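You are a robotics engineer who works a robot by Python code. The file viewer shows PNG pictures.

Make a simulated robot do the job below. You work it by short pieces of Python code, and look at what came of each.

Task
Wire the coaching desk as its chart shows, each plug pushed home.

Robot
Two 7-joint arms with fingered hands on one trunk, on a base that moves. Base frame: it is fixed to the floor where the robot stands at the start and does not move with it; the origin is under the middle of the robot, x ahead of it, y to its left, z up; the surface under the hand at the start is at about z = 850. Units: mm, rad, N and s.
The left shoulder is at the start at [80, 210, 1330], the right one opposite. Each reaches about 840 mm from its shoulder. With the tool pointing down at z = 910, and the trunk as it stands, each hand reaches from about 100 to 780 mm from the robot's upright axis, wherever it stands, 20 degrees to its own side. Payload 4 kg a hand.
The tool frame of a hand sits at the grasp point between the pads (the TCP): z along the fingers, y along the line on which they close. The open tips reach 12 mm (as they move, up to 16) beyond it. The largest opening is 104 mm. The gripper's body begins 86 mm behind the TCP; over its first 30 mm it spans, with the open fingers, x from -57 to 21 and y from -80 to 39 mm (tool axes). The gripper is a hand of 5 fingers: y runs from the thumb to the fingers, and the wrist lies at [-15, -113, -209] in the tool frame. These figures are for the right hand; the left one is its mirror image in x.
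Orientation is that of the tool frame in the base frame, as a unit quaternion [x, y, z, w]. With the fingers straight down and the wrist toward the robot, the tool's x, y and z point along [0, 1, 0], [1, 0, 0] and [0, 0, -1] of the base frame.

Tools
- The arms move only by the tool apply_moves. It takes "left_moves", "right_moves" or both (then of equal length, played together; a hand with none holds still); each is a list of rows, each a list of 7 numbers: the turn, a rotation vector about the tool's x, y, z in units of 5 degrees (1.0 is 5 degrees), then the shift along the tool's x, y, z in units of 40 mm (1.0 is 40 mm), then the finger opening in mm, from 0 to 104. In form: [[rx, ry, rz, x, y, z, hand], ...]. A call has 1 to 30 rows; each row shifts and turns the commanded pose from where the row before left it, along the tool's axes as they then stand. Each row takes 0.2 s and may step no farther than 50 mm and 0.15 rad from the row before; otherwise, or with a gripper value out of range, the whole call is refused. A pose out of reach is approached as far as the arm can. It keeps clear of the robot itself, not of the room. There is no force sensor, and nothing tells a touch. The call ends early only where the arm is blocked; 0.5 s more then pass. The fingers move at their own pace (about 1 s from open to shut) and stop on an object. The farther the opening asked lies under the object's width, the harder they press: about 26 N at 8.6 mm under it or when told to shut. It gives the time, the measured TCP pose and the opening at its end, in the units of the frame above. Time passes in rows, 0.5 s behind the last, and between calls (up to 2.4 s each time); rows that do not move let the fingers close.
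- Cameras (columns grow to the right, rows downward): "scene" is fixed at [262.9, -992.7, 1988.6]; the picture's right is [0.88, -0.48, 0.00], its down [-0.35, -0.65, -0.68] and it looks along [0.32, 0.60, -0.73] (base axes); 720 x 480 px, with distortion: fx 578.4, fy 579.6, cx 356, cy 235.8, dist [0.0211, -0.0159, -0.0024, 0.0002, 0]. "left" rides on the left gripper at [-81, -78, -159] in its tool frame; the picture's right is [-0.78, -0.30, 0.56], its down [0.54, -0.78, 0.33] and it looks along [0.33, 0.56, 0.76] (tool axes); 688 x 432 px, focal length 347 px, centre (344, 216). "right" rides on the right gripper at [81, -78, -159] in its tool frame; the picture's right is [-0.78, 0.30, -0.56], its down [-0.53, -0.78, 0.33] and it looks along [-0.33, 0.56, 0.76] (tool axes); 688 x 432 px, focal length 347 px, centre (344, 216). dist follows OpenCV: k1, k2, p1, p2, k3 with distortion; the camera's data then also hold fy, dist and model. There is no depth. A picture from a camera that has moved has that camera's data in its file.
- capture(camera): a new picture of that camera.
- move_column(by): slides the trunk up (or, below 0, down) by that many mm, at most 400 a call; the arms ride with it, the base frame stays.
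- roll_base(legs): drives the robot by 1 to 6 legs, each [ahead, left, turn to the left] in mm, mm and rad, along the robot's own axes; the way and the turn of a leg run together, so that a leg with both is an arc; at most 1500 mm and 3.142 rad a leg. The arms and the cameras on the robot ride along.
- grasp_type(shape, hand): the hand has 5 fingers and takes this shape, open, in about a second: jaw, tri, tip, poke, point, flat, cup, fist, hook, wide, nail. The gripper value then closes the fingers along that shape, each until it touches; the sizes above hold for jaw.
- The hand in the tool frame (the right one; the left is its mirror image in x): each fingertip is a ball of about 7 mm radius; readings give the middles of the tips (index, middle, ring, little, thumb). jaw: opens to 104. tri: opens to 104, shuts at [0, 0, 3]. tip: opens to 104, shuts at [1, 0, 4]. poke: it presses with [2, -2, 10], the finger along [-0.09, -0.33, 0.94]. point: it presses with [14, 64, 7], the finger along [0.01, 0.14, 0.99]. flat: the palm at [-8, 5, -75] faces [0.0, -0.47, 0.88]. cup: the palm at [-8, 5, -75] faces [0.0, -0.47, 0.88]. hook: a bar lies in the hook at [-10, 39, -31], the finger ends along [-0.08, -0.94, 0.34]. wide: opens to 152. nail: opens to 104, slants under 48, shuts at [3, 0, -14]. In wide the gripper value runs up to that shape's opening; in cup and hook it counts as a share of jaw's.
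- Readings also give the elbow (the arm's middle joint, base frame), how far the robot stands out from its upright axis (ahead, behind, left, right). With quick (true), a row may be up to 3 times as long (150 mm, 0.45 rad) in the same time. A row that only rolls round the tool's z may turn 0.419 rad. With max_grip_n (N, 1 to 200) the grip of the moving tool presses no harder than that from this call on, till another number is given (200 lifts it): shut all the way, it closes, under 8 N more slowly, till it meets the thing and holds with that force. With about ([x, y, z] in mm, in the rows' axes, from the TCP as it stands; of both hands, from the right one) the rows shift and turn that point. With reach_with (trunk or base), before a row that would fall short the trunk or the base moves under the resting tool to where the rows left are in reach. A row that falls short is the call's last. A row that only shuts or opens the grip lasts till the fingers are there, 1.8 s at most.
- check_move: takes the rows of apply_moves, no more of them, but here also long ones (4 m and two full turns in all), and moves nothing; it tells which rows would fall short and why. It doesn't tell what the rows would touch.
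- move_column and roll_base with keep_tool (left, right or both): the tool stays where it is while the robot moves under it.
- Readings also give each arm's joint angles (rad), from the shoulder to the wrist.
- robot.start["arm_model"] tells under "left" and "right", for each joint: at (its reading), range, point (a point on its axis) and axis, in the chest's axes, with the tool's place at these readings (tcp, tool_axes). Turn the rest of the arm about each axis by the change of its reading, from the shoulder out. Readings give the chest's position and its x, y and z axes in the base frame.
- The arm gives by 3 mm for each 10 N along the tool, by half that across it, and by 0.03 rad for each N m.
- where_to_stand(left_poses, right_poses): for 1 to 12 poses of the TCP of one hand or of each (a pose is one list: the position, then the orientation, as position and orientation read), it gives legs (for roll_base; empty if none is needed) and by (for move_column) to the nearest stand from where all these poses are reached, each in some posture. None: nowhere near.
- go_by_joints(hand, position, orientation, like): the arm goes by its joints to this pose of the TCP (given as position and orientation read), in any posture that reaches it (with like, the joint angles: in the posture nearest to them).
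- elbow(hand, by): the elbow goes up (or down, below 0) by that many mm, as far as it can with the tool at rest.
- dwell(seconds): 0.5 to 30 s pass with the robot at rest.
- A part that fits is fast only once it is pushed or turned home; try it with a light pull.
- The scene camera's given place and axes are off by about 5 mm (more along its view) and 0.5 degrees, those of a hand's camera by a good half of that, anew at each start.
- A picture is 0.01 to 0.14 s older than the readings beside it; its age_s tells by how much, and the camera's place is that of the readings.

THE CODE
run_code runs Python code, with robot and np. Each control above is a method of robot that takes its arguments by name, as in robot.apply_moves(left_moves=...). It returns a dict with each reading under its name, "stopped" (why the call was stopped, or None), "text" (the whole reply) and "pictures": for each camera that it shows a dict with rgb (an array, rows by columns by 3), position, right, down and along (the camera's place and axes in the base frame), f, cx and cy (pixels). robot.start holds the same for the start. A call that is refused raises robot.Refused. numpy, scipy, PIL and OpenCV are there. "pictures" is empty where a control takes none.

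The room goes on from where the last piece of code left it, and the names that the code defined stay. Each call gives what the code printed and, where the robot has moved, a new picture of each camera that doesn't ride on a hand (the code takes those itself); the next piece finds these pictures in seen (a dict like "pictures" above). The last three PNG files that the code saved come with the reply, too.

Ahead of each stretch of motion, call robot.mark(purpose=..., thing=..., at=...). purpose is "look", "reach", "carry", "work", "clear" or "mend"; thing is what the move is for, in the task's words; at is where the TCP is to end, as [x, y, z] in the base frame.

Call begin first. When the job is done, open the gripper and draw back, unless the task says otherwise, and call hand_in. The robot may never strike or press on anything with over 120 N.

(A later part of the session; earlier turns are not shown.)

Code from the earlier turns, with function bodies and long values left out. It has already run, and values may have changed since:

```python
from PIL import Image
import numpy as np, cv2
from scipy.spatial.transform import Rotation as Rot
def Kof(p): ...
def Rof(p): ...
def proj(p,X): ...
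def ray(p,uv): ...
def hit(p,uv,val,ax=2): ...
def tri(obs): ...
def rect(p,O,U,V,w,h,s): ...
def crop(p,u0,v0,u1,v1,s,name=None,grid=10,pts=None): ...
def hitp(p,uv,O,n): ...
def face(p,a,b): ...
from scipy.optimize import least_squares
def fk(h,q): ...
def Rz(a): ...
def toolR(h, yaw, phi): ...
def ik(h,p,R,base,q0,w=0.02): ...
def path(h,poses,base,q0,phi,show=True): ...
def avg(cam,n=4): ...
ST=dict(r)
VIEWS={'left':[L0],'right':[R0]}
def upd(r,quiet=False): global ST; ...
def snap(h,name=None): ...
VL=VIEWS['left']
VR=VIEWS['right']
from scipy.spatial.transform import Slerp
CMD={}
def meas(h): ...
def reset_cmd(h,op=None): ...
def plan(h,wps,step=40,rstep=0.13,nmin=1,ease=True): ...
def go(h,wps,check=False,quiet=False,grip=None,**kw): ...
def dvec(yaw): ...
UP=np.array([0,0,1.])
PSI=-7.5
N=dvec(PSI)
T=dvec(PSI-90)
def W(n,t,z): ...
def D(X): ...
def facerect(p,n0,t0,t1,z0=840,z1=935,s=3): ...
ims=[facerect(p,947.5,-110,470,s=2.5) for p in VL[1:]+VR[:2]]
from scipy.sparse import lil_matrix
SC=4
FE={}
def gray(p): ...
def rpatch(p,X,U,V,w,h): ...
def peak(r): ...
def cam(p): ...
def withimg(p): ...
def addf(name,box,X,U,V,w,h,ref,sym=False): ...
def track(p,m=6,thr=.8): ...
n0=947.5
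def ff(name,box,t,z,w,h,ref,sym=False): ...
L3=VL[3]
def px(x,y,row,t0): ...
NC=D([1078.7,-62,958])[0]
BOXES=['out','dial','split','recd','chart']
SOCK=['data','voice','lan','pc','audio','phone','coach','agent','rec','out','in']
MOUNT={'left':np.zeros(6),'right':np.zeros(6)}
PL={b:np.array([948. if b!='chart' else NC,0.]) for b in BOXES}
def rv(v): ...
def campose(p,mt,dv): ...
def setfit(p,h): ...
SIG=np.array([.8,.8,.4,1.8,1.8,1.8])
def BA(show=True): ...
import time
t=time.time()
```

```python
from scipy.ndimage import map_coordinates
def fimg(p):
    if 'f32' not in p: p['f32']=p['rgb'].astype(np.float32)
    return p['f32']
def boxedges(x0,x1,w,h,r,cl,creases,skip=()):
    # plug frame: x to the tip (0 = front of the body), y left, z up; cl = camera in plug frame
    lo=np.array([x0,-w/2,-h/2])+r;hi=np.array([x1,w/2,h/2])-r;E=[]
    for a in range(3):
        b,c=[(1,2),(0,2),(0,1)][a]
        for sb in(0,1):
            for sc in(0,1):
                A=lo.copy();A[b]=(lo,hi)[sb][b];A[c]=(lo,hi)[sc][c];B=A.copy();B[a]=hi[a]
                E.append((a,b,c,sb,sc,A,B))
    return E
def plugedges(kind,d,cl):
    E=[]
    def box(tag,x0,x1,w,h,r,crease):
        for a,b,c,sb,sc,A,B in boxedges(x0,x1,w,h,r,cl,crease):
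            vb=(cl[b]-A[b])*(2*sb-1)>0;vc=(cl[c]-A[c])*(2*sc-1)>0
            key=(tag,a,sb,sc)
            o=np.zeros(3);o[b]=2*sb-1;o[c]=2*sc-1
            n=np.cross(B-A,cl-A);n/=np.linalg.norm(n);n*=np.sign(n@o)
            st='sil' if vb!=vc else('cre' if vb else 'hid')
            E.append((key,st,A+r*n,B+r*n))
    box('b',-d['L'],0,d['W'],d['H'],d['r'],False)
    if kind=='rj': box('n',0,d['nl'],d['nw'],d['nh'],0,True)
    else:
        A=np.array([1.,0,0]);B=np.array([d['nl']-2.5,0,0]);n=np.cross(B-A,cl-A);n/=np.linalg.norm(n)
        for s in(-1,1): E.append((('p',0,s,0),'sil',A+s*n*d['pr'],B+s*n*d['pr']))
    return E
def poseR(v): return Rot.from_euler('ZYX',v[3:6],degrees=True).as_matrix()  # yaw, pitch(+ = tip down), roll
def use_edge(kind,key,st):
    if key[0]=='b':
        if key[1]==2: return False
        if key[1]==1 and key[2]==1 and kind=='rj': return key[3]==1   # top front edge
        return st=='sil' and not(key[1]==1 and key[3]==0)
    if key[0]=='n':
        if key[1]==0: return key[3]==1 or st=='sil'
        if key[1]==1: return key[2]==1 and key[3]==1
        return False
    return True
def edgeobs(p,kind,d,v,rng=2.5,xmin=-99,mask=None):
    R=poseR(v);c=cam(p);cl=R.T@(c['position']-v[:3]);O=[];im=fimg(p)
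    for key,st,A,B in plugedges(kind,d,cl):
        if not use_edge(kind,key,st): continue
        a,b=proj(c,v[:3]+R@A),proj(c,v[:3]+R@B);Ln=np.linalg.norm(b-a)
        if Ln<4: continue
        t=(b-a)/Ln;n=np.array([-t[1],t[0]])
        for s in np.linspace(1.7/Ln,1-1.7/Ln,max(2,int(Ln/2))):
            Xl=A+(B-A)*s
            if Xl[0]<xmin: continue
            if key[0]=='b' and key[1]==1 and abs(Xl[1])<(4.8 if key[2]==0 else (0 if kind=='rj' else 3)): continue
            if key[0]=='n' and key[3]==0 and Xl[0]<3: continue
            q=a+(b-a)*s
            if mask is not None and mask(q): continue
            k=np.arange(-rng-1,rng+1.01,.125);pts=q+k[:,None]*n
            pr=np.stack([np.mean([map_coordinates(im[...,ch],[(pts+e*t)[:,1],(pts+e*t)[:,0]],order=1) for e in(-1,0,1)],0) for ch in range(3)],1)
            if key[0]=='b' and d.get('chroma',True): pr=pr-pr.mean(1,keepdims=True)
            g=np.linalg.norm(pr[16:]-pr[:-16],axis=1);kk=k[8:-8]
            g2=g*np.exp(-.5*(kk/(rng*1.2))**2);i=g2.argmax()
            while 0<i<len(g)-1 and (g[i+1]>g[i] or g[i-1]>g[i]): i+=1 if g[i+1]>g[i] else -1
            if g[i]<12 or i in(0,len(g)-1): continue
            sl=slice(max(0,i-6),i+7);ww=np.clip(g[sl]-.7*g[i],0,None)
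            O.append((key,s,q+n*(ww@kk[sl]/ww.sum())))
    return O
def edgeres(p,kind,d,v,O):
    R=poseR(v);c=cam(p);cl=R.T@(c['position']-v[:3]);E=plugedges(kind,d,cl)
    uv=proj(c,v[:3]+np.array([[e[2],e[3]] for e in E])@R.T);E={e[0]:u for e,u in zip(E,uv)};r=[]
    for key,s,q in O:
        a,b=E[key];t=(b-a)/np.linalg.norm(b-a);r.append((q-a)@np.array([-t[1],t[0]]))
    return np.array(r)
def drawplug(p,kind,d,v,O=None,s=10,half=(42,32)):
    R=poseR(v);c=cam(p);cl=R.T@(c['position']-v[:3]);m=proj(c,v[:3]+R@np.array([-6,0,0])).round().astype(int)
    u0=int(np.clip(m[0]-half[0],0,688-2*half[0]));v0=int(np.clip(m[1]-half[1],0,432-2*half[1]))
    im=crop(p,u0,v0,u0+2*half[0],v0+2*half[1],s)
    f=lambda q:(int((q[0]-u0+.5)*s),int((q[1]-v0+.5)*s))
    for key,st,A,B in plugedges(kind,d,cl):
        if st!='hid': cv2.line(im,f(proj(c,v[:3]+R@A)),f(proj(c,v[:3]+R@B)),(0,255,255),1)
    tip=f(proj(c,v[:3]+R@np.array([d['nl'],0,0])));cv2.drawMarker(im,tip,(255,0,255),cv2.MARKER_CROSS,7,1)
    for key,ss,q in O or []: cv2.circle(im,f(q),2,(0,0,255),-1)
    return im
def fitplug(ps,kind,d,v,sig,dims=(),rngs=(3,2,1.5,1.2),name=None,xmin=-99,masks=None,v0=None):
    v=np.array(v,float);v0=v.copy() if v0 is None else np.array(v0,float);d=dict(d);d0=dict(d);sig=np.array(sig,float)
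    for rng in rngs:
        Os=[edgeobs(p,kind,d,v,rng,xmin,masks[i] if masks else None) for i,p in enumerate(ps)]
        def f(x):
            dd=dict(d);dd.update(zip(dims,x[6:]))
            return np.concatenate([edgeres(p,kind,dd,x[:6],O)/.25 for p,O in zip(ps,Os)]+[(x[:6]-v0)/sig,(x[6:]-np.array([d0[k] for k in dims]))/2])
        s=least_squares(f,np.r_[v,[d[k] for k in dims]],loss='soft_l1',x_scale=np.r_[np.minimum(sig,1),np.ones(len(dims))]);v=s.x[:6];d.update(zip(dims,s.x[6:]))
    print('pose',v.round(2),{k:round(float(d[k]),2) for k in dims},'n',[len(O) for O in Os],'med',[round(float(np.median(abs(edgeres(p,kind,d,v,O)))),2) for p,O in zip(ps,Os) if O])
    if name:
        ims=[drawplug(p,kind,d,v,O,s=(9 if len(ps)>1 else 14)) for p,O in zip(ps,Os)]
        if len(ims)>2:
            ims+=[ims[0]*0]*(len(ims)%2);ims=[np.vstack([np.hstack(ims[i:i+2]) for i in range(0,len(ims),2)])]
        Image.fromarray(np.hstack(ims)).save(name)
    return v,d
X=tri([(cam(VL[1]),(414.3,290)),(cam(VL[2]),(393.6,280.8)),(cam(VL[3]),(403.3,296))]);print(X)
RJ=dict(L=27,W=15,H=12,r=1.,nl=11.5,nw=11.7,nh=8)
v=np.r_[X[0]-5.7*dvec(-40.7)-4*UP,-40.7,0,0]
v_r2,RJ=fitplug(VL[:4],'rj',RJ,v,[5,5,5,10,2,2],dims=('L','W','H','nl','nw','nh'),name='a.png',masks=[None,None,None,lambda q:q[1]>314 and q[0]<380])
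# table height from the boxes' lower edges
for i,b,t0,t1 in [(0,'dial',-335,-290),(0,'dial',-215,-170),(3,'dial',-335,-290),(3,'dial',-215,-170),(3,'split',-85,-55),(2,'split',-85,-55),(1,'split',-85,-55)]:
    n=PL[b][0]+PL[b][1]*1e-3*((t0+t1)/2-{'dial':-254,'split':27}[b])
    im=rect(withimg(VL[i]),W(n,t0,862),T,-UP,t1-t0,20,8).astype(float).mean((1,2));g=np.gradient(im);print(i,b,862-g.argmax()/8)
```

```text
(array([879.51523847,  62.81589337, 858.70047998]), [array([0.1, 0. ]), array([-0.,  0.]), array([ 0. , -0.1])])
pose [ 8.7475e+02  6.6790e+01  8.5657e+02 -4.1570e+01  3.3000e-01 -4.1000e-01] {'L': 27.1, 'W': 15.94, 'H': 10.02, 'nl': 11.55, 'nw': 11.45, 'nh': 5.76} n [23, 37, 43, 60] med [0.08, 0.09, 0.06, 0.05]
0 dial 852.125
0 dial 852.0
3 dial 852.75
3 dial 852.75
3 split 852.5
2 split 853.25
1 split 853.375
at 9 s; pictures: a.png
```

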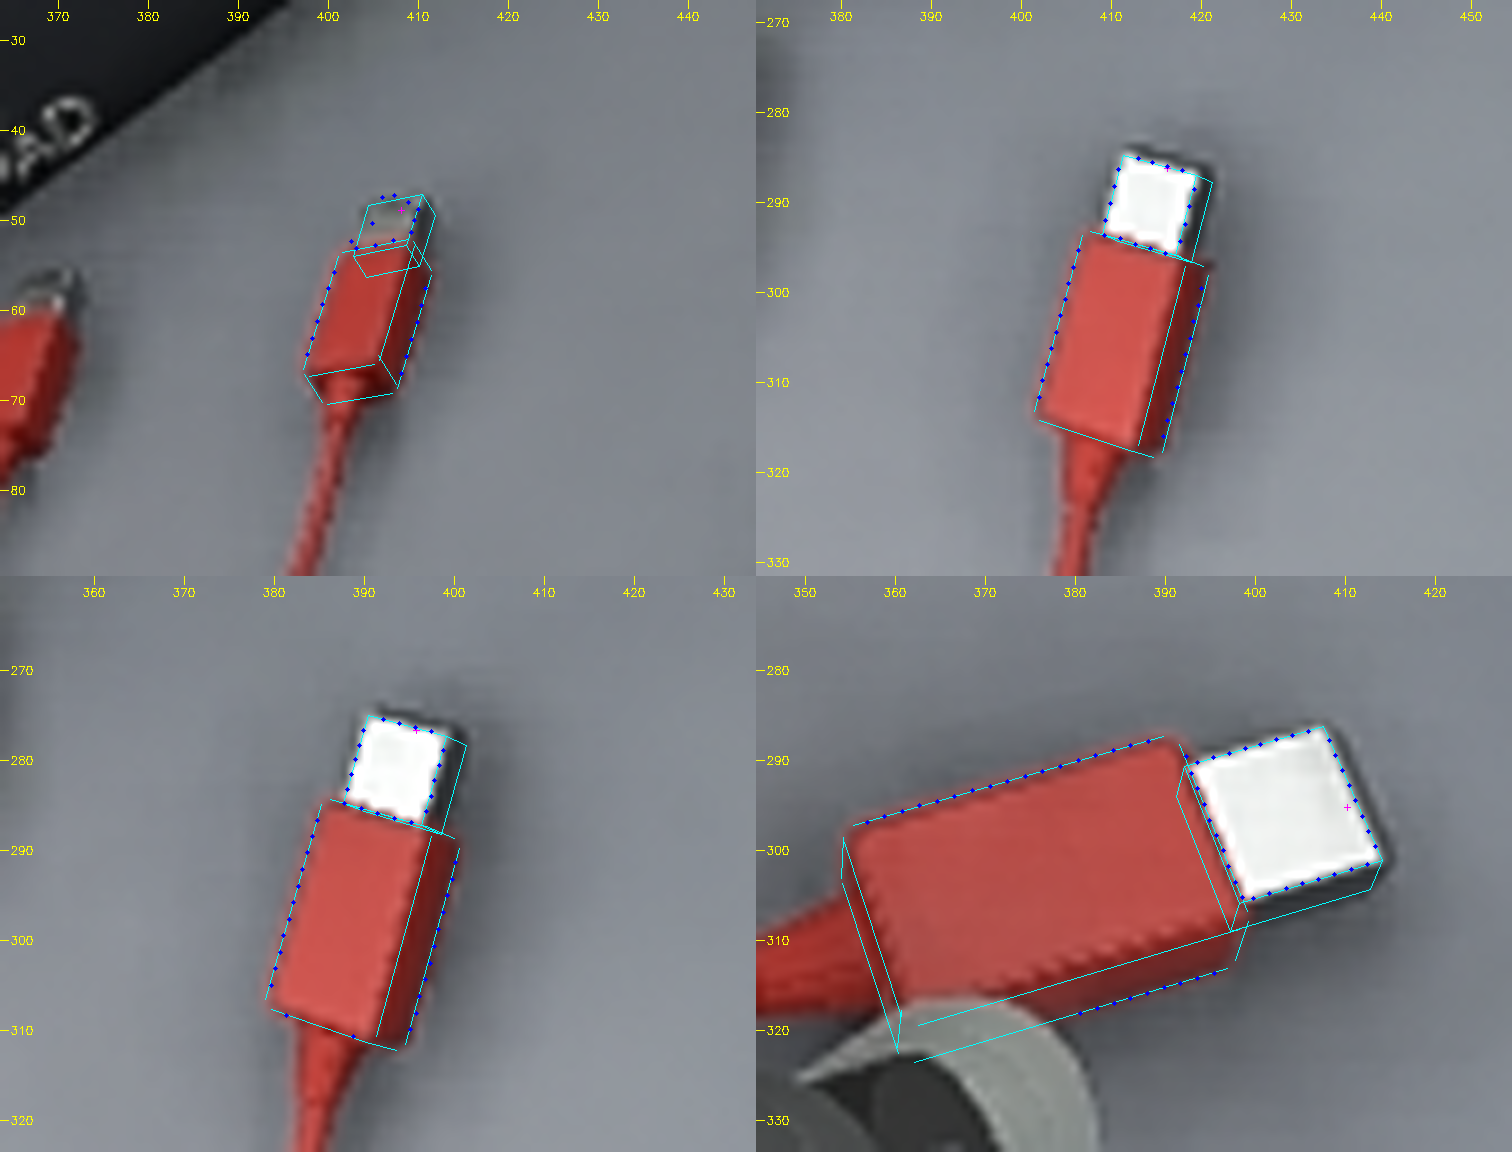

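```python
def mgiven(h):
    ts=[];Rs=[]
    for p in VIEWS[h]:
        Rt=Rot.from_quat(p['quat']).as_matrix();ts.append(Rt.T@(p['position']-p['tcp']));Rs.append(Rt.T@Rof(p).T)
    nom=np.array([-81 if h=='left' else 81,-78,-159.])
    return np.clip(np.mean(ts,0),nom-.5,nom+.5),Rot.from_matrix(Rs).mean().as_matrix()
def toolpose(h,p):
    pos,R=campose(p,np.zeros(6),p.get('dv',np.zeros(6)));t,Rm=mgiven(h);Rt=R@Rm.T
    return pos-Rt@t,Rt
def tocmd(h,p,pos,R):
    # the command that brings the true tool pose to (pos,R), from view p taken at the command p['cmd']
    tp,tR=toolpose(h,p);cp,cR=p['cmd'][:2]
    return pos+(cp-tp),R@tR.T@cR
def look(h,name=None,show=1):
    p=snap(h,name);p['cmd']=list(CMD[h]);setfit(p,h);track(p,6,.78);BA(False);track(p,3,.78);BA(False)
    tp,tR=toolpose(h,p)
    print('  feats',len(p['obs']),'rms %.2f'%(np.sqrt((p['res']**2).mean()) if p['obs'] else -1),'dv',p.get('dv',np.zeros(6)).round(1),'tool',tp.round(2),'true-cmd',(tp-CMD[h][0]).round(2),(Rot.from_matrix(tR@CMD[h][1].T).as_rotvec()*1e3).round(1))
    return p
VL[3]['cmd']=list(CMD['left'])
print(toolpose('left',VL[3])[0],CMD['left'][0])
PINCH={'left':np.array([-.7,-.5,4.]),'right':np.array([.7,-.5,4.])}
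def grasp_pose(h,v,phi,zb,back=14):
    R=toolR(h,v[3],phi);c=v[:3]-back*dvec(v[3]);c[2]=zb
    return c-R@PINCH[h],R
gp,gR=tocmd('left',VL[3],*grasp_pose('left',v_r2,35,857.8))
print(gp)
go('left',[(gp+12*UP,gR,32),(gp,gR,30)],step=12)
p=look('left','l.png')
print(ST['left_fingertips'])
```

```text
[848.31135524  88.2780738  907.9581255 ] [848.453745    88.65161745 907.09576022]
[862.60740727  78.7252538  859.81273939]
left t 10.6 at [862.4  79.  861.6] meas-cmd [-0.2  0.3  1.8] rot [0.0033 0.0022 0.0017] open 33.0 tips [-1.6, 22.5, 3.8] [-1.6, -22.9, 3.1]
  q [-0.   -0.12  0.15  1.8  -0.04 -0.82  0.94] elb [394.0, 37.4, 974.3] chest [373.3, -168.3, 1269.2]
left view 4
  feats 14 rms 0.02 dv [-0.1  0.3  0.6  0.7 -0.4 -0.1] tool [862.79  78.43 861.85] true-cmd [ 0.18 -0.29  2.03] [3.7 0.  2.1]
[[-1.6, 22.5, 3.8], [9.3, -3.8, -46.6], [25.3, -6.9, -54.6], [36.0, -7.8, -61.6], [-1.6, -22.9, 3.1]]
at 11 s; pictures: scene, l.png
```

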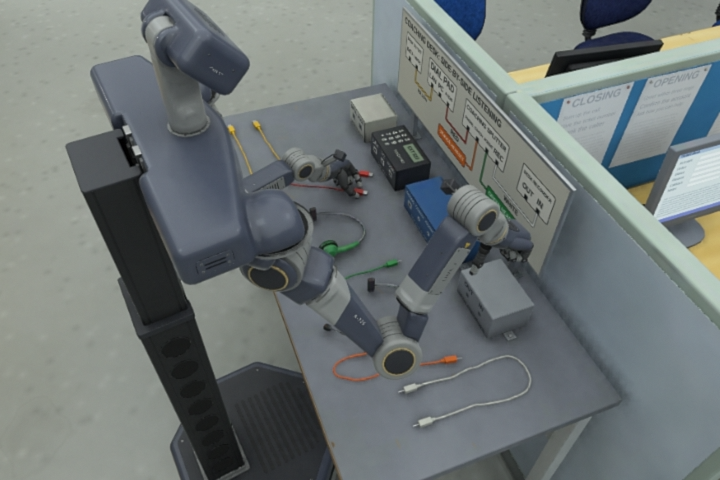

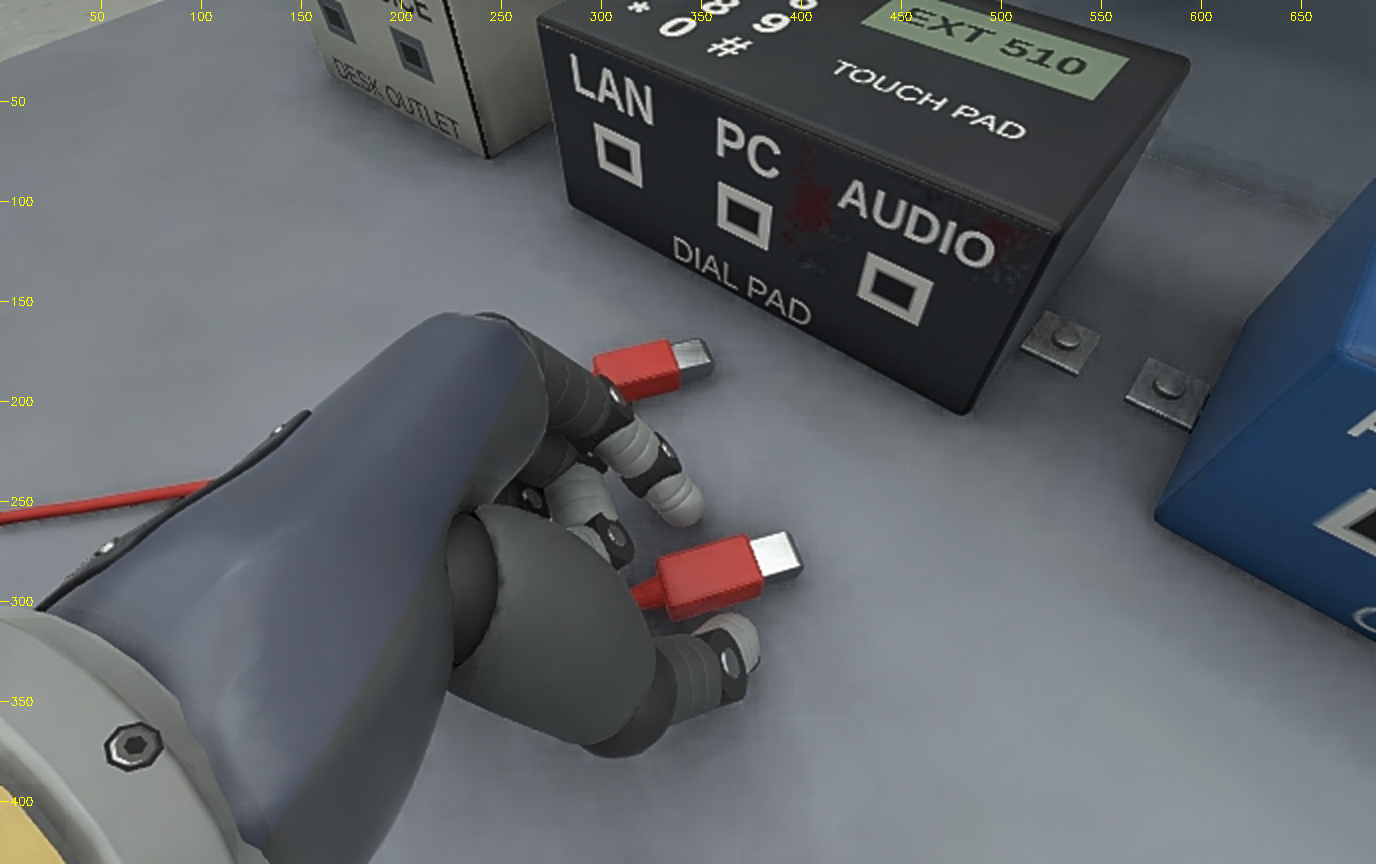

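```python
cp,cR,_=CMD['left']
go('left',[(cp+.7*UP,cR,14),(cp+.7*UP,cR,0)],nmin=4)
p=look('left','l.png')
print(ST['left_fingertips'])
```

```text
left t 12.2 at [861.6  78.6 861.1] meas-cmd [-1.  -0.1  0.6] rot [0.0048 0.0023 0.0047] open 18.1 tips [-1.0, 13.1, 3.0] [-0.9, -12.8, 2.1]
  q [-0.01 -0.13  0.14  1.8  -0.04 -0.82  0.94] elb [393.3, 37.7, 976.4] chest [373.4, -168.2, 1269.1]
left view 5
  feats 13 rms 0.02 dv [ 0.4 -0.5 -0.2 -0.5 -0.2 -0.7] tool [861.63  78.54 861.82] true-cmd [-0.98 -0.18  1.31] [4.5 2.3 3.2]
[[-1.0, 13.1, 3.0], [8.0, -3.1, -57.6], [25.6, -6.6, -64.1], [35.9, -7.1, -70.0], [-0.9, -12.8, 2.1]]
at 12 s; pictures: scene, l.png
```

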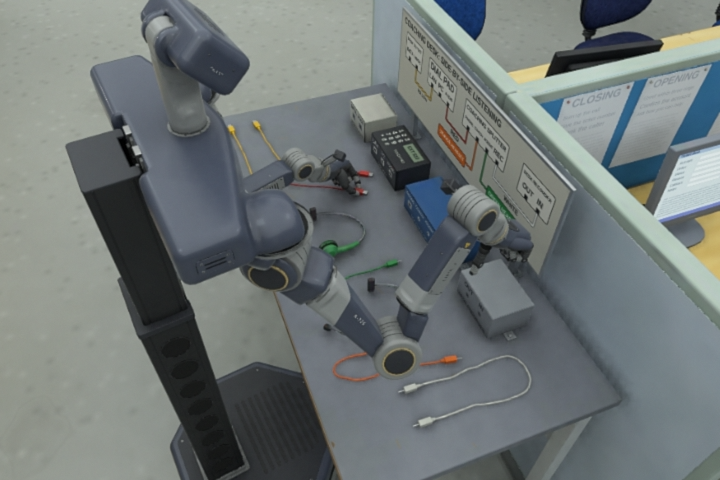

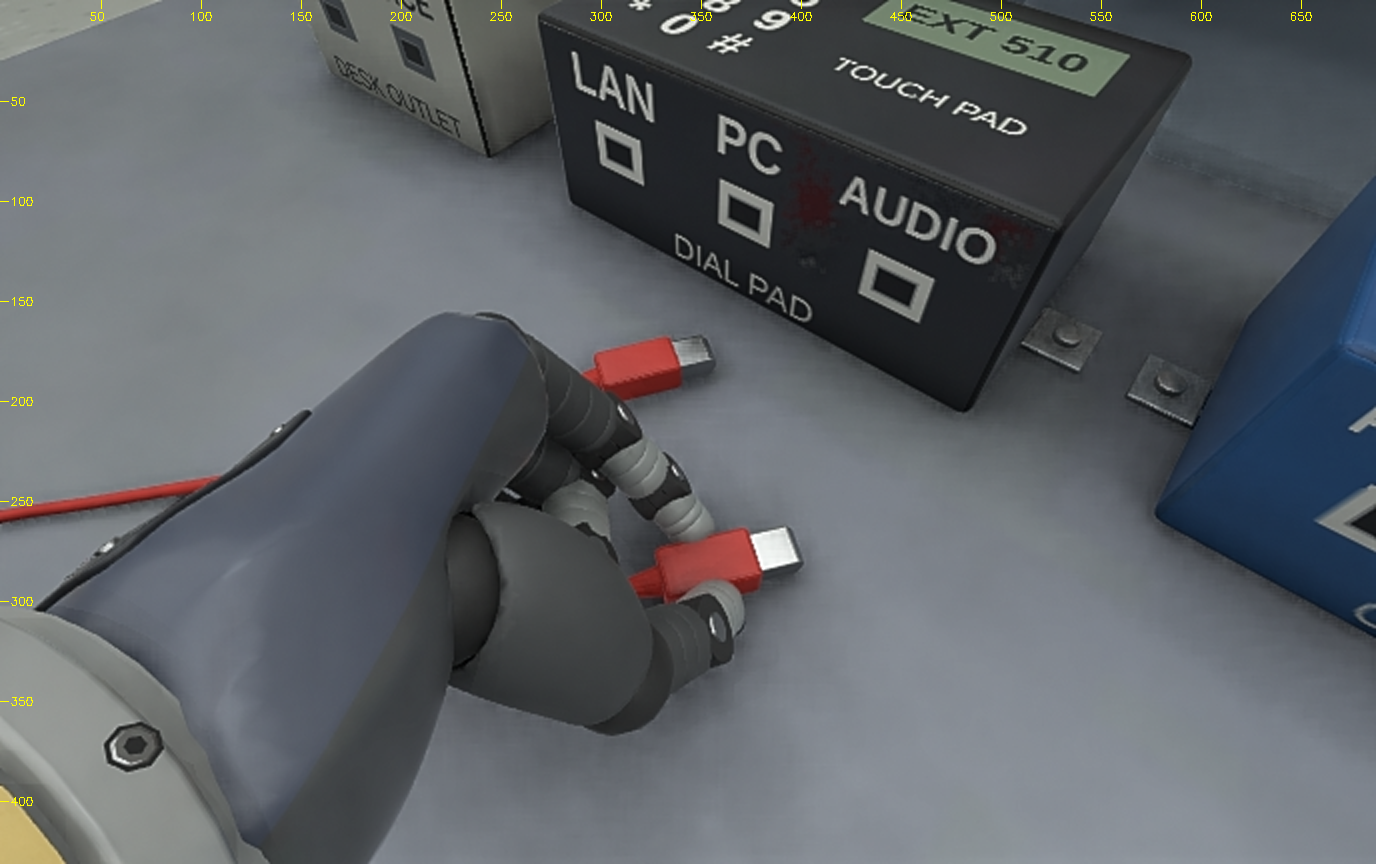

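```python
RJ['r']=1.2
v_r2,RJ=fitplug(VL[:5],'rj',RJ,v_r2,[5,5,5,10,2,2],dims=('L','W','H','nl','nw','nh'),masks=[None,None,None,lambda q:q[1]>314 and q[0]<380,None])
v4,_=fitplug([VL[4]],'rj',RJ,v_r2,[3,3,3,5,5,5],name='a.png')
def handmask(h,p):
    # pixels near the thumb and index tips
    tp,tR=toolpose(h,p);c=cam(p);th=proj(c,tp+tR@p['tips'][4]);ix=proj(c,tp+tR@p['tips'][0])
    return lambda q: np.linalg.norm(q-th)<19 or np.linalg.norm(q-th-np.array([-12 if h=='left' else 12,4]))<19
v5,_=fitplug([VL[5]],'rj',RJ,v_r2,[3,3,3,5,5,5],name='b.png',masks=[handmask('left',VL[5])])
v5b,_=fitplug([VL[5]],'rj',RJ,v_r2,[3,3,.3,5,5,5],masks=[handmask('left',VL[5])])
tp,tR=toolpose('left',VL[5]);print([proj(cam(VL[5]),tp+tR@VL[5]['tips'][i]).round(1) for i in(0,4)],[(tp+tR@VL[5]['tips'][i]).round(1) for i in(0,4)])
```

```text
pose [875.22  66.54 857.71 -40.95  -4.11   1.09] {'L': 27.47, 'W': 17.28, 'H': 7.54, 'nl': 11.3, 'nw': 11.12, 'nh': 0.71} n [27, 42, 46, 65, 87] med [0.17, 0.13, 0.16, 0.16, 0.28]
pose [875.18  66.55 857.8  -40.66  -3.28   1.18] {} n [87] med [0.28]
pose [876.47  67.56 855.86 -42.24  -5.38   2.48] {} n [66] med [0.23]
pose [876.02  67.4  856.82 -42.2   -5.16   1.39] {} n [66] med [0.25]
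[array([344.7, 264.3]), array([358.1, 305.3])] [array([872.2,  86.7, 859.9]), array([854.6,  67.7, 860.6])]
at 12 s; pictures: a.png, b.png
```

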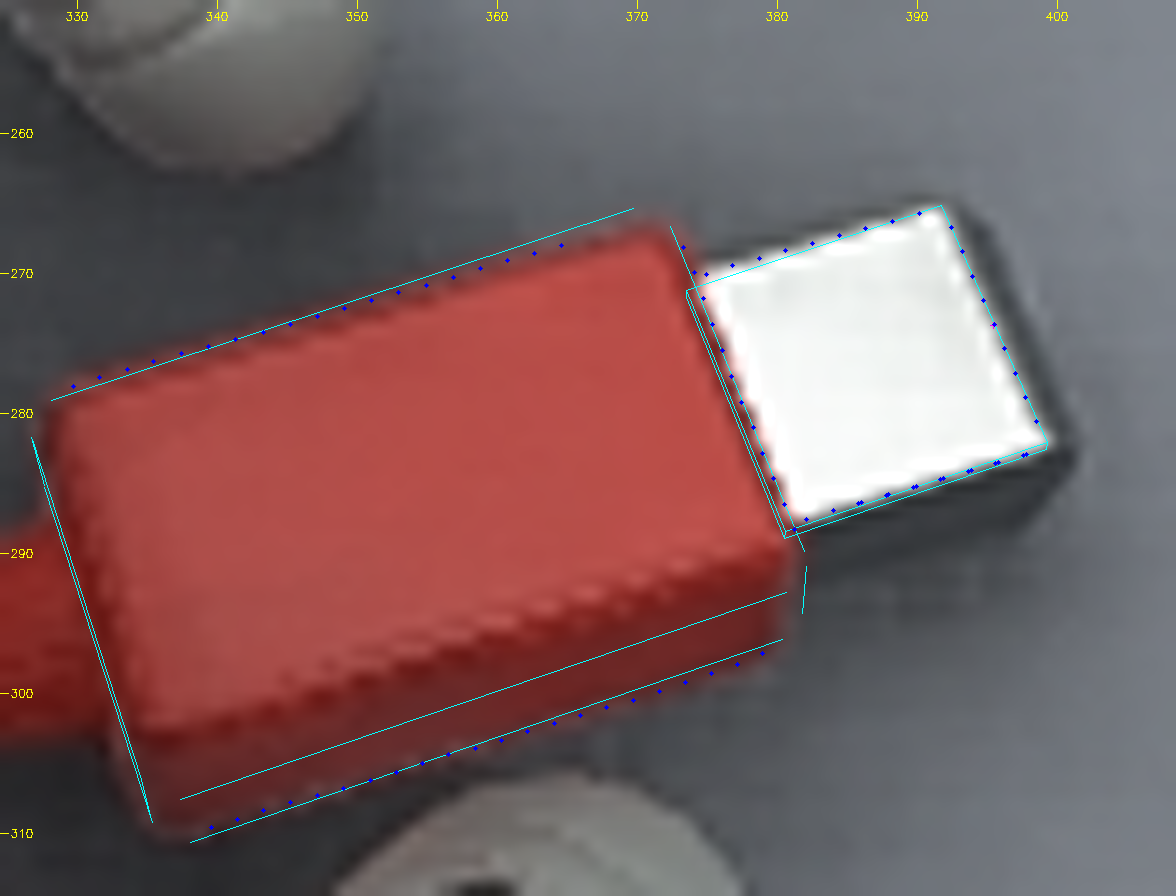

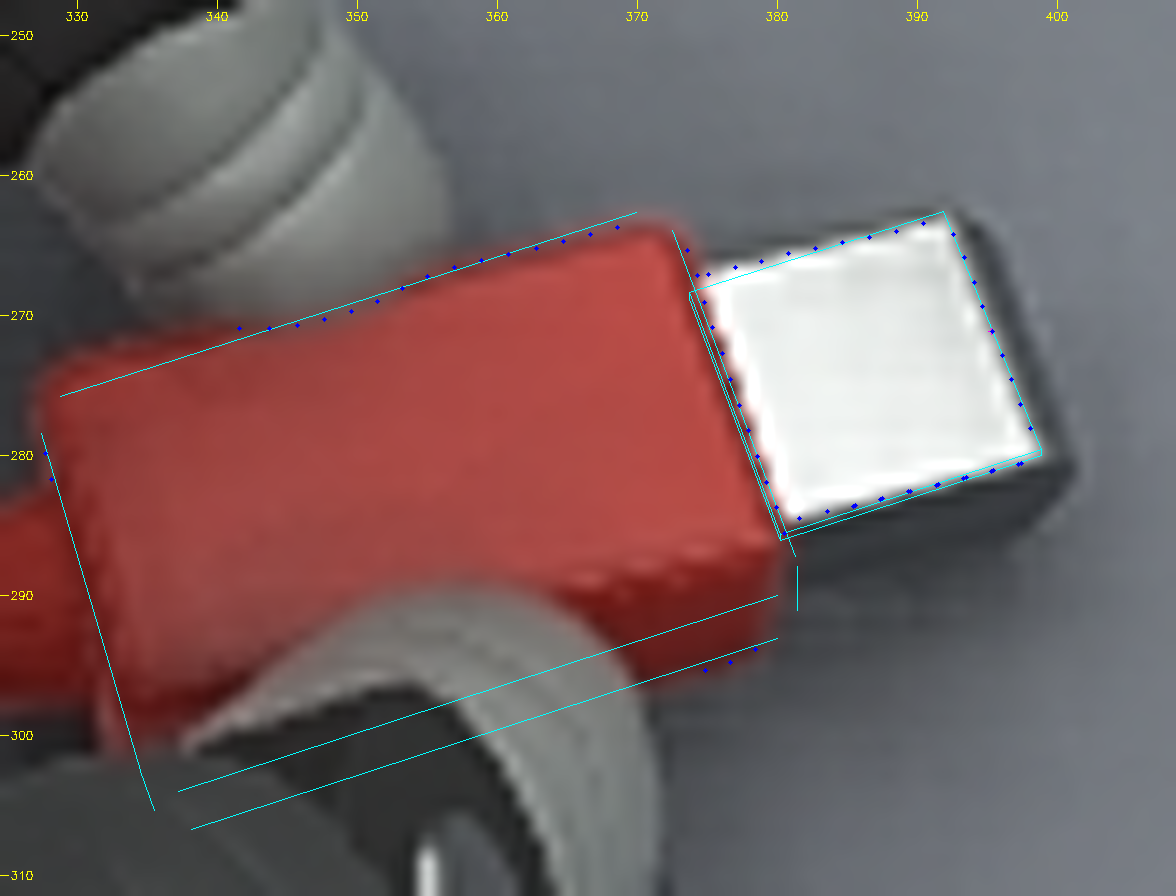

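```python
def use_edge(kind,key,st):
    if key[0]=='b':
        if key[1]==2: return False
        if key[1]==1 and key[2]==1 and kind=='rj': return key[3]==1
        return st=='sil' and not(key[1]==1 and key[3]==0)
    if key[0]=='n':
        if key[1]==0: return key[3]==1
        if key[1]==1: return key[2]==1 and key[3]==1
        return False
    return True
RJ=dict(L=27.1,W=15.9,H=10.2,r=1.2,nl=11.5,nw=11.4,nh=6)
v_r2=np.array([874.75,66.79,856.57,-41.57,0,0])
v_r2,RJ=fitplug(VL[:5],'rj',RJ,v_r2,[5,5,5,10,.05,.05],dims=('L','W','H','nl','nw','nh'),masks=[None,None,None,lambda q:q[1]>314 and q[0]<380,None])
v4,_=fitplug([VL[4]],'rj',RJ,v_r2,[3,3,3,5,5,5],name='a.png')
v5,_=fitplug([VL[5]],'rj',RJ,v_r2,[3,3,3,5,5,5],name='b.png',masks=[handmask('left',VL[5])])
v5b,_=fitplug([VL[5]],'rj',RJ,v_r2,[3,3,.3,5,5,5],masks=[handmask('left',VL[5])])
c4=cam(VL[4]);Rp=poseR(v_r2)
loc=lambda X:(Rp.T@(X-v_r2[:3])).round(2)
side=v_r2[:3]+Rp@np.array([0,-RJ['nw']/2,0]);print('nose side',[loc(hitp(c4,uv,side,Rp[:,1])) for uv in [(381.3,288.2),(399.5,282.2),(383,291.9),(397.5,288)]])
side=v_r2[:3]+Rp@np.array([0,-RJ['W']/2,0]);print('body side',[loc(hitp(c4,uv,side,Rp[:,1])) for uv in [(350,298.2),(370,292.4),(350,306.6),(370,300.3)]])
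print('tip',[loc(hit(c4,uv,v_r2[2]+2.5)) for uv in [(394.7,266.5),(401.3,282.3)]])
```

```text
pose [875.06  66.56 856.11 -41.63   0.    -0.  ] {'L': 27.1, 'W': 16.22, 'H': 10.09, 'nl': 11.32, 'nw': 11.38, 'nh': 5.98} n [22, 36, 40, 57, 80] med [0.1, 0.16, 0.06, 0.08, 0.07]
pose [ 8.7498e+02  6.6560e+01  8.5616e+02 -4.1220e+01  1.1700e+00 -5.4000e-01] {} n [80] med [0.05]
pose [ 8.7578e+02  6.7490e+01  8.5550e+02 -4.3940e+01  9.0000e-01 -6.1000e-01] {} n [57] med [0.03]
pose [ 8.7551e+02  6.7410e+01  8.5604e+02 -4.3810e+01  1.1000e+00 -8.2000e-01] {} n [57] med [0.04]
nose side [array([ 0.46, -5.69,  2.52]), array([11.29, -5.69,  3.36]), array([ 2.01, -5.69, -3.71]), array([11.04, -5.69, -4.4 ])]
body side [array([-18.68,  -8.11,   7.82]), array([-7.36, -8.11,  7.59]), array([-18.64,  -8.11,  -4.41]), array([-6.75, -8.11, -4.02])]
tip [array([12.65,  4.63,  2.5 ]), array([12.48, -5.71,  2.5 ])]
at 12 s; pictures: a.png, b.png
```

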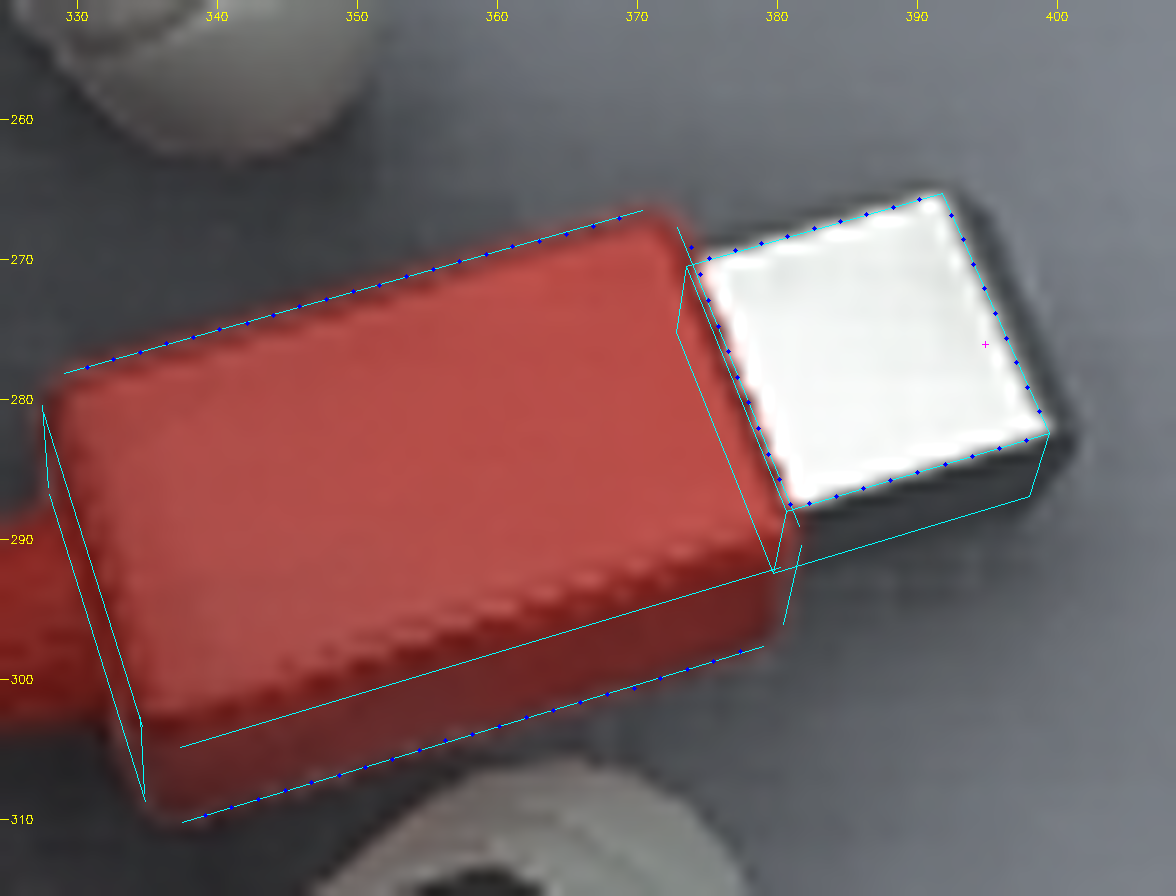

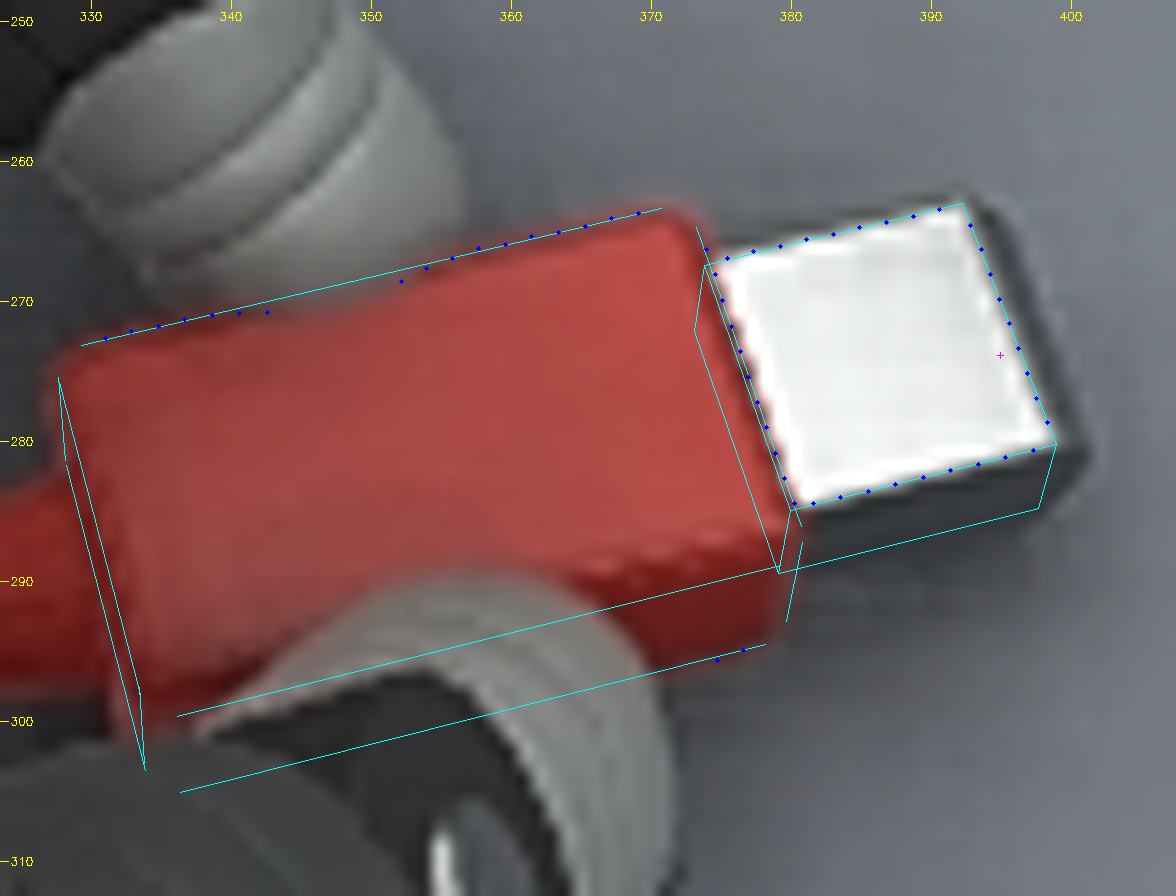

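```python
np.set_printoptions(suppress=True,linewidth=200)
print({k:round(FE[k]['X'][2],2) for k in ('ext','touch','audio','phone','scr1')})
def sockyaw(s): return PSI+np.degrees(np.mean([PL[b][1] for b in ('dial','split')])*1e-3)
def aim(h,p,v,s,gap,nl,dz=0,dt=0,rot=1.):
    # command that puts the plug (pose v in view p) on the socket's axis, its tip 'gap' mm before the face
    yaw=sockyaw(s);d=dvec(yaw);Rp=poseR(v)
    G=Rot.from_rotvec(Rot.from_matrix(Rz(yaw)@Rp.T).as_rotvec()*rot).as_matrix()
    tip=v[:3]+Rp@np.array([nl,0,0]);goal=FE[s]['X']-gap*d+dz*UP+dt*T
    tp,tR=toolpose(h,p)
    return tocmd(h,p,goal+G@(tp-tip),G@tR)
def report(v,s,nl):
    yaw=sockyaw(s);tip=v[:3]+poseR(v)@np.array([nl,0,0]);e=Rz(yaw).T@(tip-FE[s]['X'])
    print(f'  tip vs {s}: ahead {e[0]:.2f} left {e[1]:.2f} up {e[2]:.2f} | yaw {(v[3]-yaw+180)%360-180:.1f} pitch {v[4]:.1f} roll {v[5]:.1f}');return e
def carried(p0,v,p1):
    a,b=cam(p0),cam(p1);G=Rof(b).T@Rof(a)
    e=Rot.from_matrix(G@poseR(v)).as_euler('ZYX',degrees=True)
    return np.r_[b['position']+G@(v[:3]-a['position']),e]
print(sockyaw('phone'))
NLR=12.8
v5,_=fitplug([VL[5]],'rj',RJ,np.r_[v5b[:2],v_r2[2],v5b[3],0,0],[3,3,.2,5,1,2],masks=[handmask('left',VL[5])])
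tp_,tR_=aim('left',VL[5],v5,'phone',10,NLR)
cp,cR,_=CMD['left']
mid=Slerp([0,1],Rot.from_matrix([cR,tR_]))
wps=[(cp+np.array([0,-4,25]),cR,0),((cp+tp_)/2+np.array([-5,0,32]),mid(.55).as_matrix(),0),(tp_,tR_,0)]
go('left',wps,check=True)
robot.mark(purpose='carry',thing='red lead plug to PHONE',at=[float(x) for x in tp_])
go('left',wps,step=30)
p=look('left','l.png')
vp=carried(VL[5],v5,p);report(vp,'phone',NLR)
v6,_=fitplug([p],'rj',RJ,vp,[.5,.5,.3,3,3,2],name='b.png',masks=[handmask('left',p)]);report(v6,'phone',NLR)
```

```text
{'ext': np.float64(929.63), 'touch': np.float64(929.62), 'audio': np.float64(889.11), 'phone': np.float64(889.08), 'scr1': np.float64(852.22)}
-7.809849171818791
pose [875.51  67.39 856.06 -43.94   0.77  -0.81] {} n [57] med [0.05]
7 rows: every row is in reach
left fingertips at the last pose, as now bent (base frame): [[909.0, -49.0, 892.0], [865.0, -61.0, 936.0], [847.0, -62.0, 931.0], [835.0, -62.0, 929.0], [906.0, -75.0, 892.0]]
left t 14.3 at [902.9 -63.9 893.5] meas-cmd [-3.6 -2.1  0.2] rot [ 0.0043  0.0022 -0.002 ] open 16.6 tips [-1.0, 13.1, 3.0] [-1.8, -12.0, 1.7]
  q [-0.41  0.34 -0.25  1.43 -0.79 -1.61  2.24] elb [525.3, 12.5, 979.3] chest [373.0, -170.7, 1269.5]
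left view 6
  feats 11 rms 0.02 dv [ 0.3  0.2 -0.4 -0.9  0.3 -0.4] tool [903.66 -62.58 893.92] true-cmd [-2.86 -0.8   0.65] [ 2.3  3.3 -3.7]
  tip vs phone: ahead -11.16 left -0.80 up -0.99 | yaw -0.4 pitch -0.1 roll -0.0
pose [922.41 -62.47 888.39  -4.21  -2.38  -1.54] {} n [57] med [0.05]
  tip vs phone: ahead -10.60 left 0.99 up -0.44 | yaw 3.6 pitch -2.4 roll -1.5
at 15 s; pictures: scene, l.png, b.png
```

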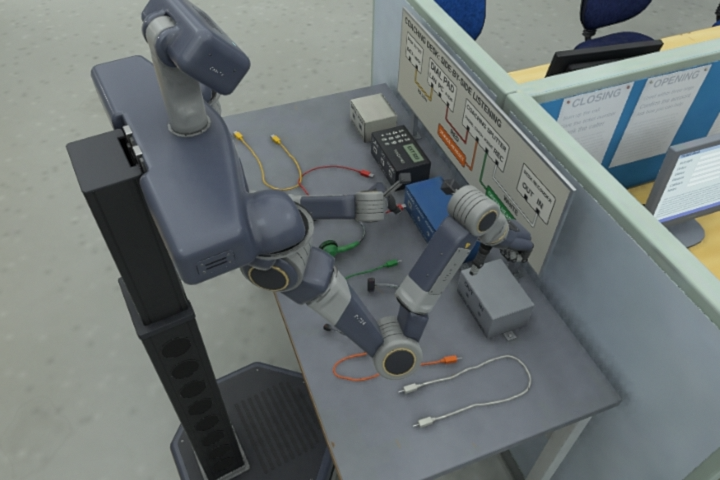

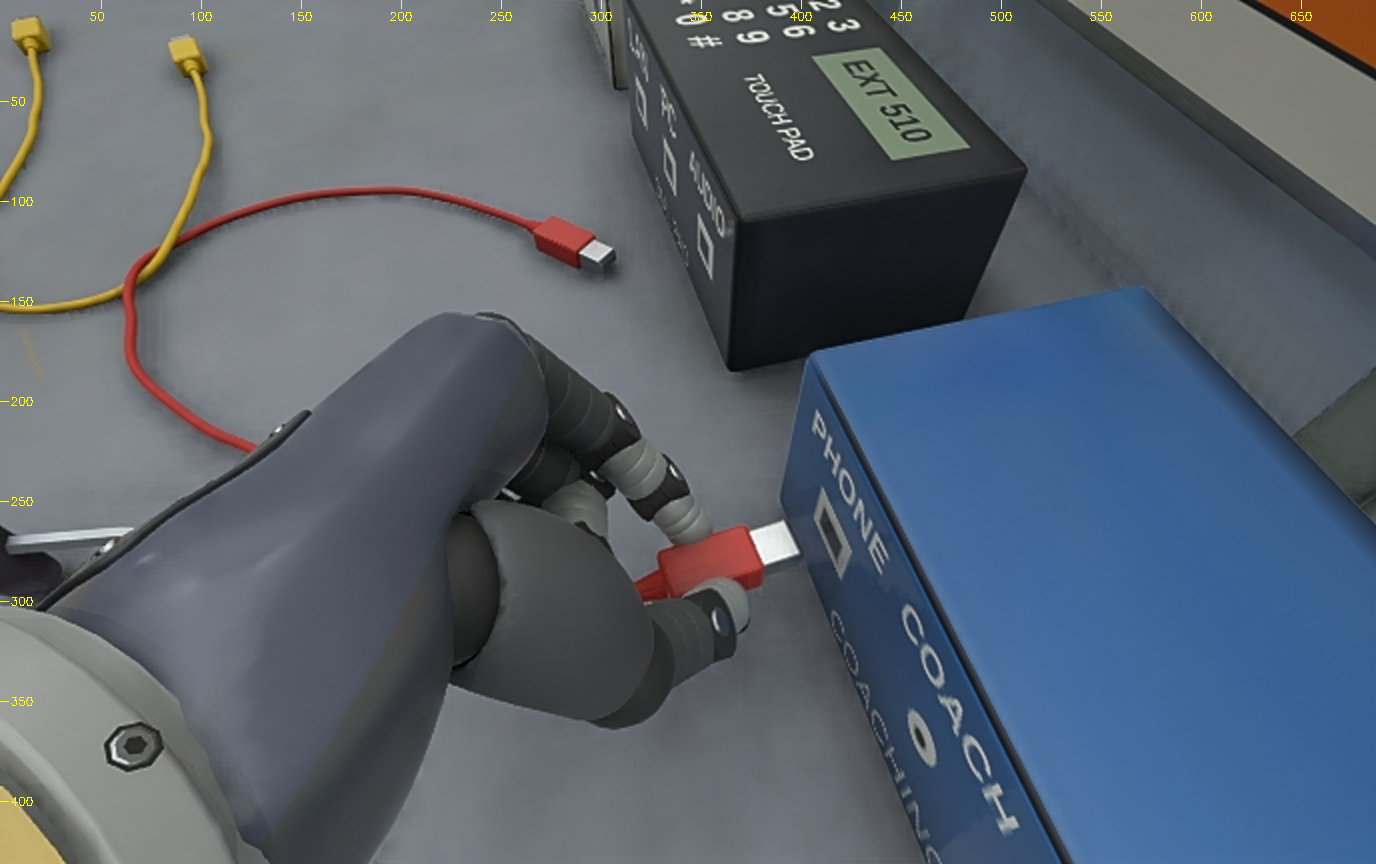

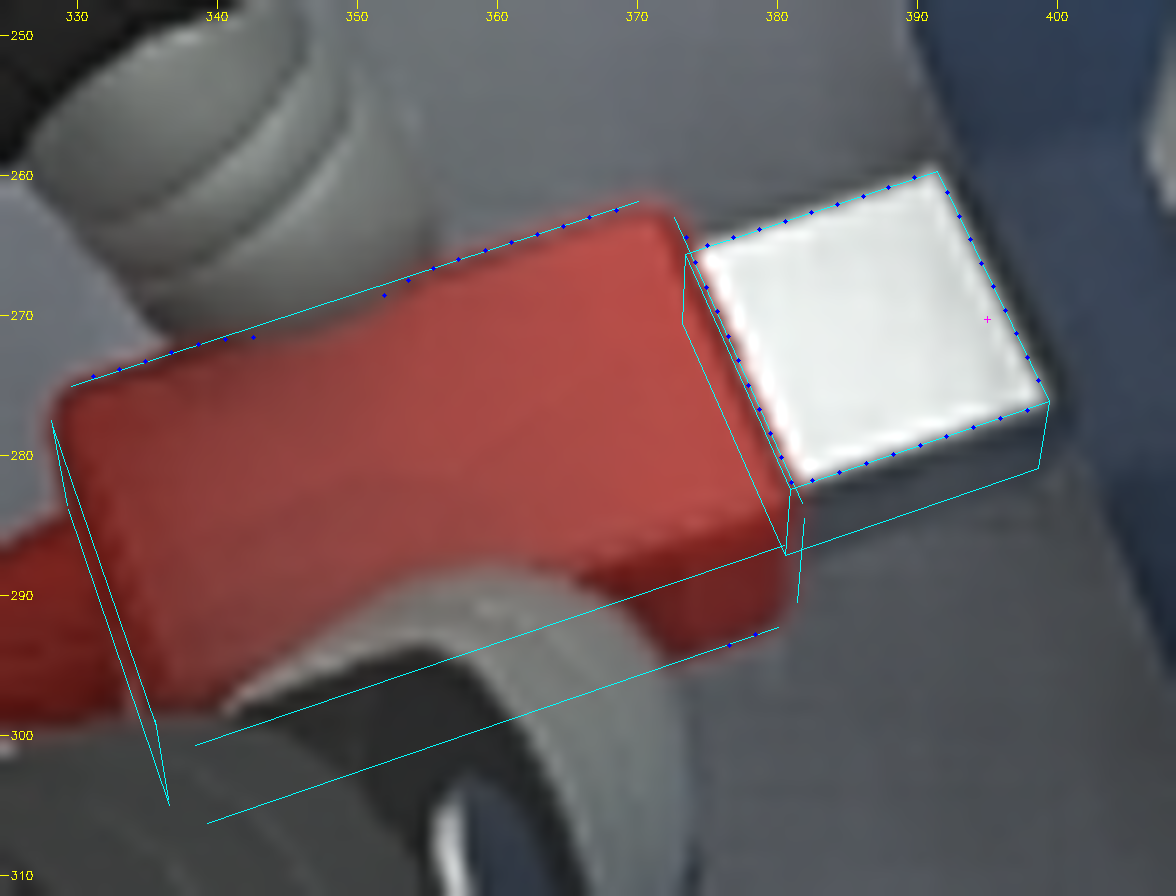

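```python
print(ST['text'])
Sx=avg('scene')
a=crop(Sx,370,180,430,235,12,pts=[proj(Sx,FE['phone']['X'])])
b=rect(withimg(VL[3]),FE['audio']['X']-15*T+15*UP,T,-UP,30,30,22)
Image.fromarray(np.hstack([a,b])).save('a.png')
for s,i in (('audio',4),('phone',3),('voice',3)):
    im=rect(withimg(VL[i]),FE[s]['X']-15*T+15*UP,T,-UP,30,30,10)[...,1].astype(float)
    for pr in (im[135:165].mean(0),im[:,125:175].mean(1)):
        g=np.gradient(cv2.GaussianBlur(pr[None],(0,0),2)[0]);print(s,[(k+g[k:k+w].__abs__().argmax())/10-15 for k,w in((20,45),(72,60),(170,58),(235,45))])
```

```text
time_s: 14.3
left_position: [902.9, -63.9, 893.5]
left_orientation: [0.048, 0.951, -0.007, 0.307]
left_opening: 16.6
left_shape: tip
left_fingertips: [[-1.0, 13.1, 3.0], [7.2, -1.0, -59.5], [24.8, -4.8, -66.4], [37.4, -6.6, -70.9], [-1.8, -12.0, 1.7]]
left_joint angles: [-0.414, 0.335, -0.246, 1.426, -0.794, -1.613, 2.238]
left_elbow: [525.3, 12.5, 979.3]
right_position: [893.4, -457.5, 1088.6]
right_orientation: [0.705, 0.709, 0.0, -0.001]
right_opening: 104.1
right_shape: tip
right_fingertips: [[1.6, 58.3, 1.7], [-9.1, -4.0, -47.3], [-24.7, -7.3, -54.9], [-36.1, -8.2, -61.0], [-0.2, -60.3, 1.5]]
right_joint angles: [0.67, 0.82, -0.489, 1.812, 0.49, -1.84, 0.106]
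right_elbow: [609.6, -515.2, 1048.7]
left joints allow a turn about the tool's z of: [1.396, -3.491]
trunk travel left (down, up): [-645.0, 195.0]
robot x, y, heading: [371.1, -168.4, 0.009]
stands out: [587.0, 270.0, 294.0, 410.0]
chest position: [373.0, -170.7, 1269.5]
chest axes: [[1.0, 0.0063, -0.0024], [-0.0062, 1.0, 0.0009], [0.0024, -0.0009, 1.0]]
audio [np.float64(-11.1), np.float64(-6.699999999999999), np.float64(6.399999999999999), np.float64(11.0)]
audio [np.float64(-9.3), np.float64(-4.300000000000001), np.float64(4.800000000000001), np.float64(9.100000000000001)]
phone [np.float64(-10.6), np.float64(-6.199999999999999), np.float64(6.800000000000001), np.float64(11.0)]
phone [np.float64(-9.3), np.float64(-4.300000000000001), np.float64(4.899999999999999), np.float64(9.100000000000001)]
voice [np.float64(-11.1), np.float64(-6.6), np.float64(5.399999999999999), np.float64(11.100000000000001)]
voice [np.float64(-9.3), np.float64(-3.8000000000000007), np.float64(4.300000000000001), np.float64(8.899999999999999)]
at 16 s; pictures: a.png
```

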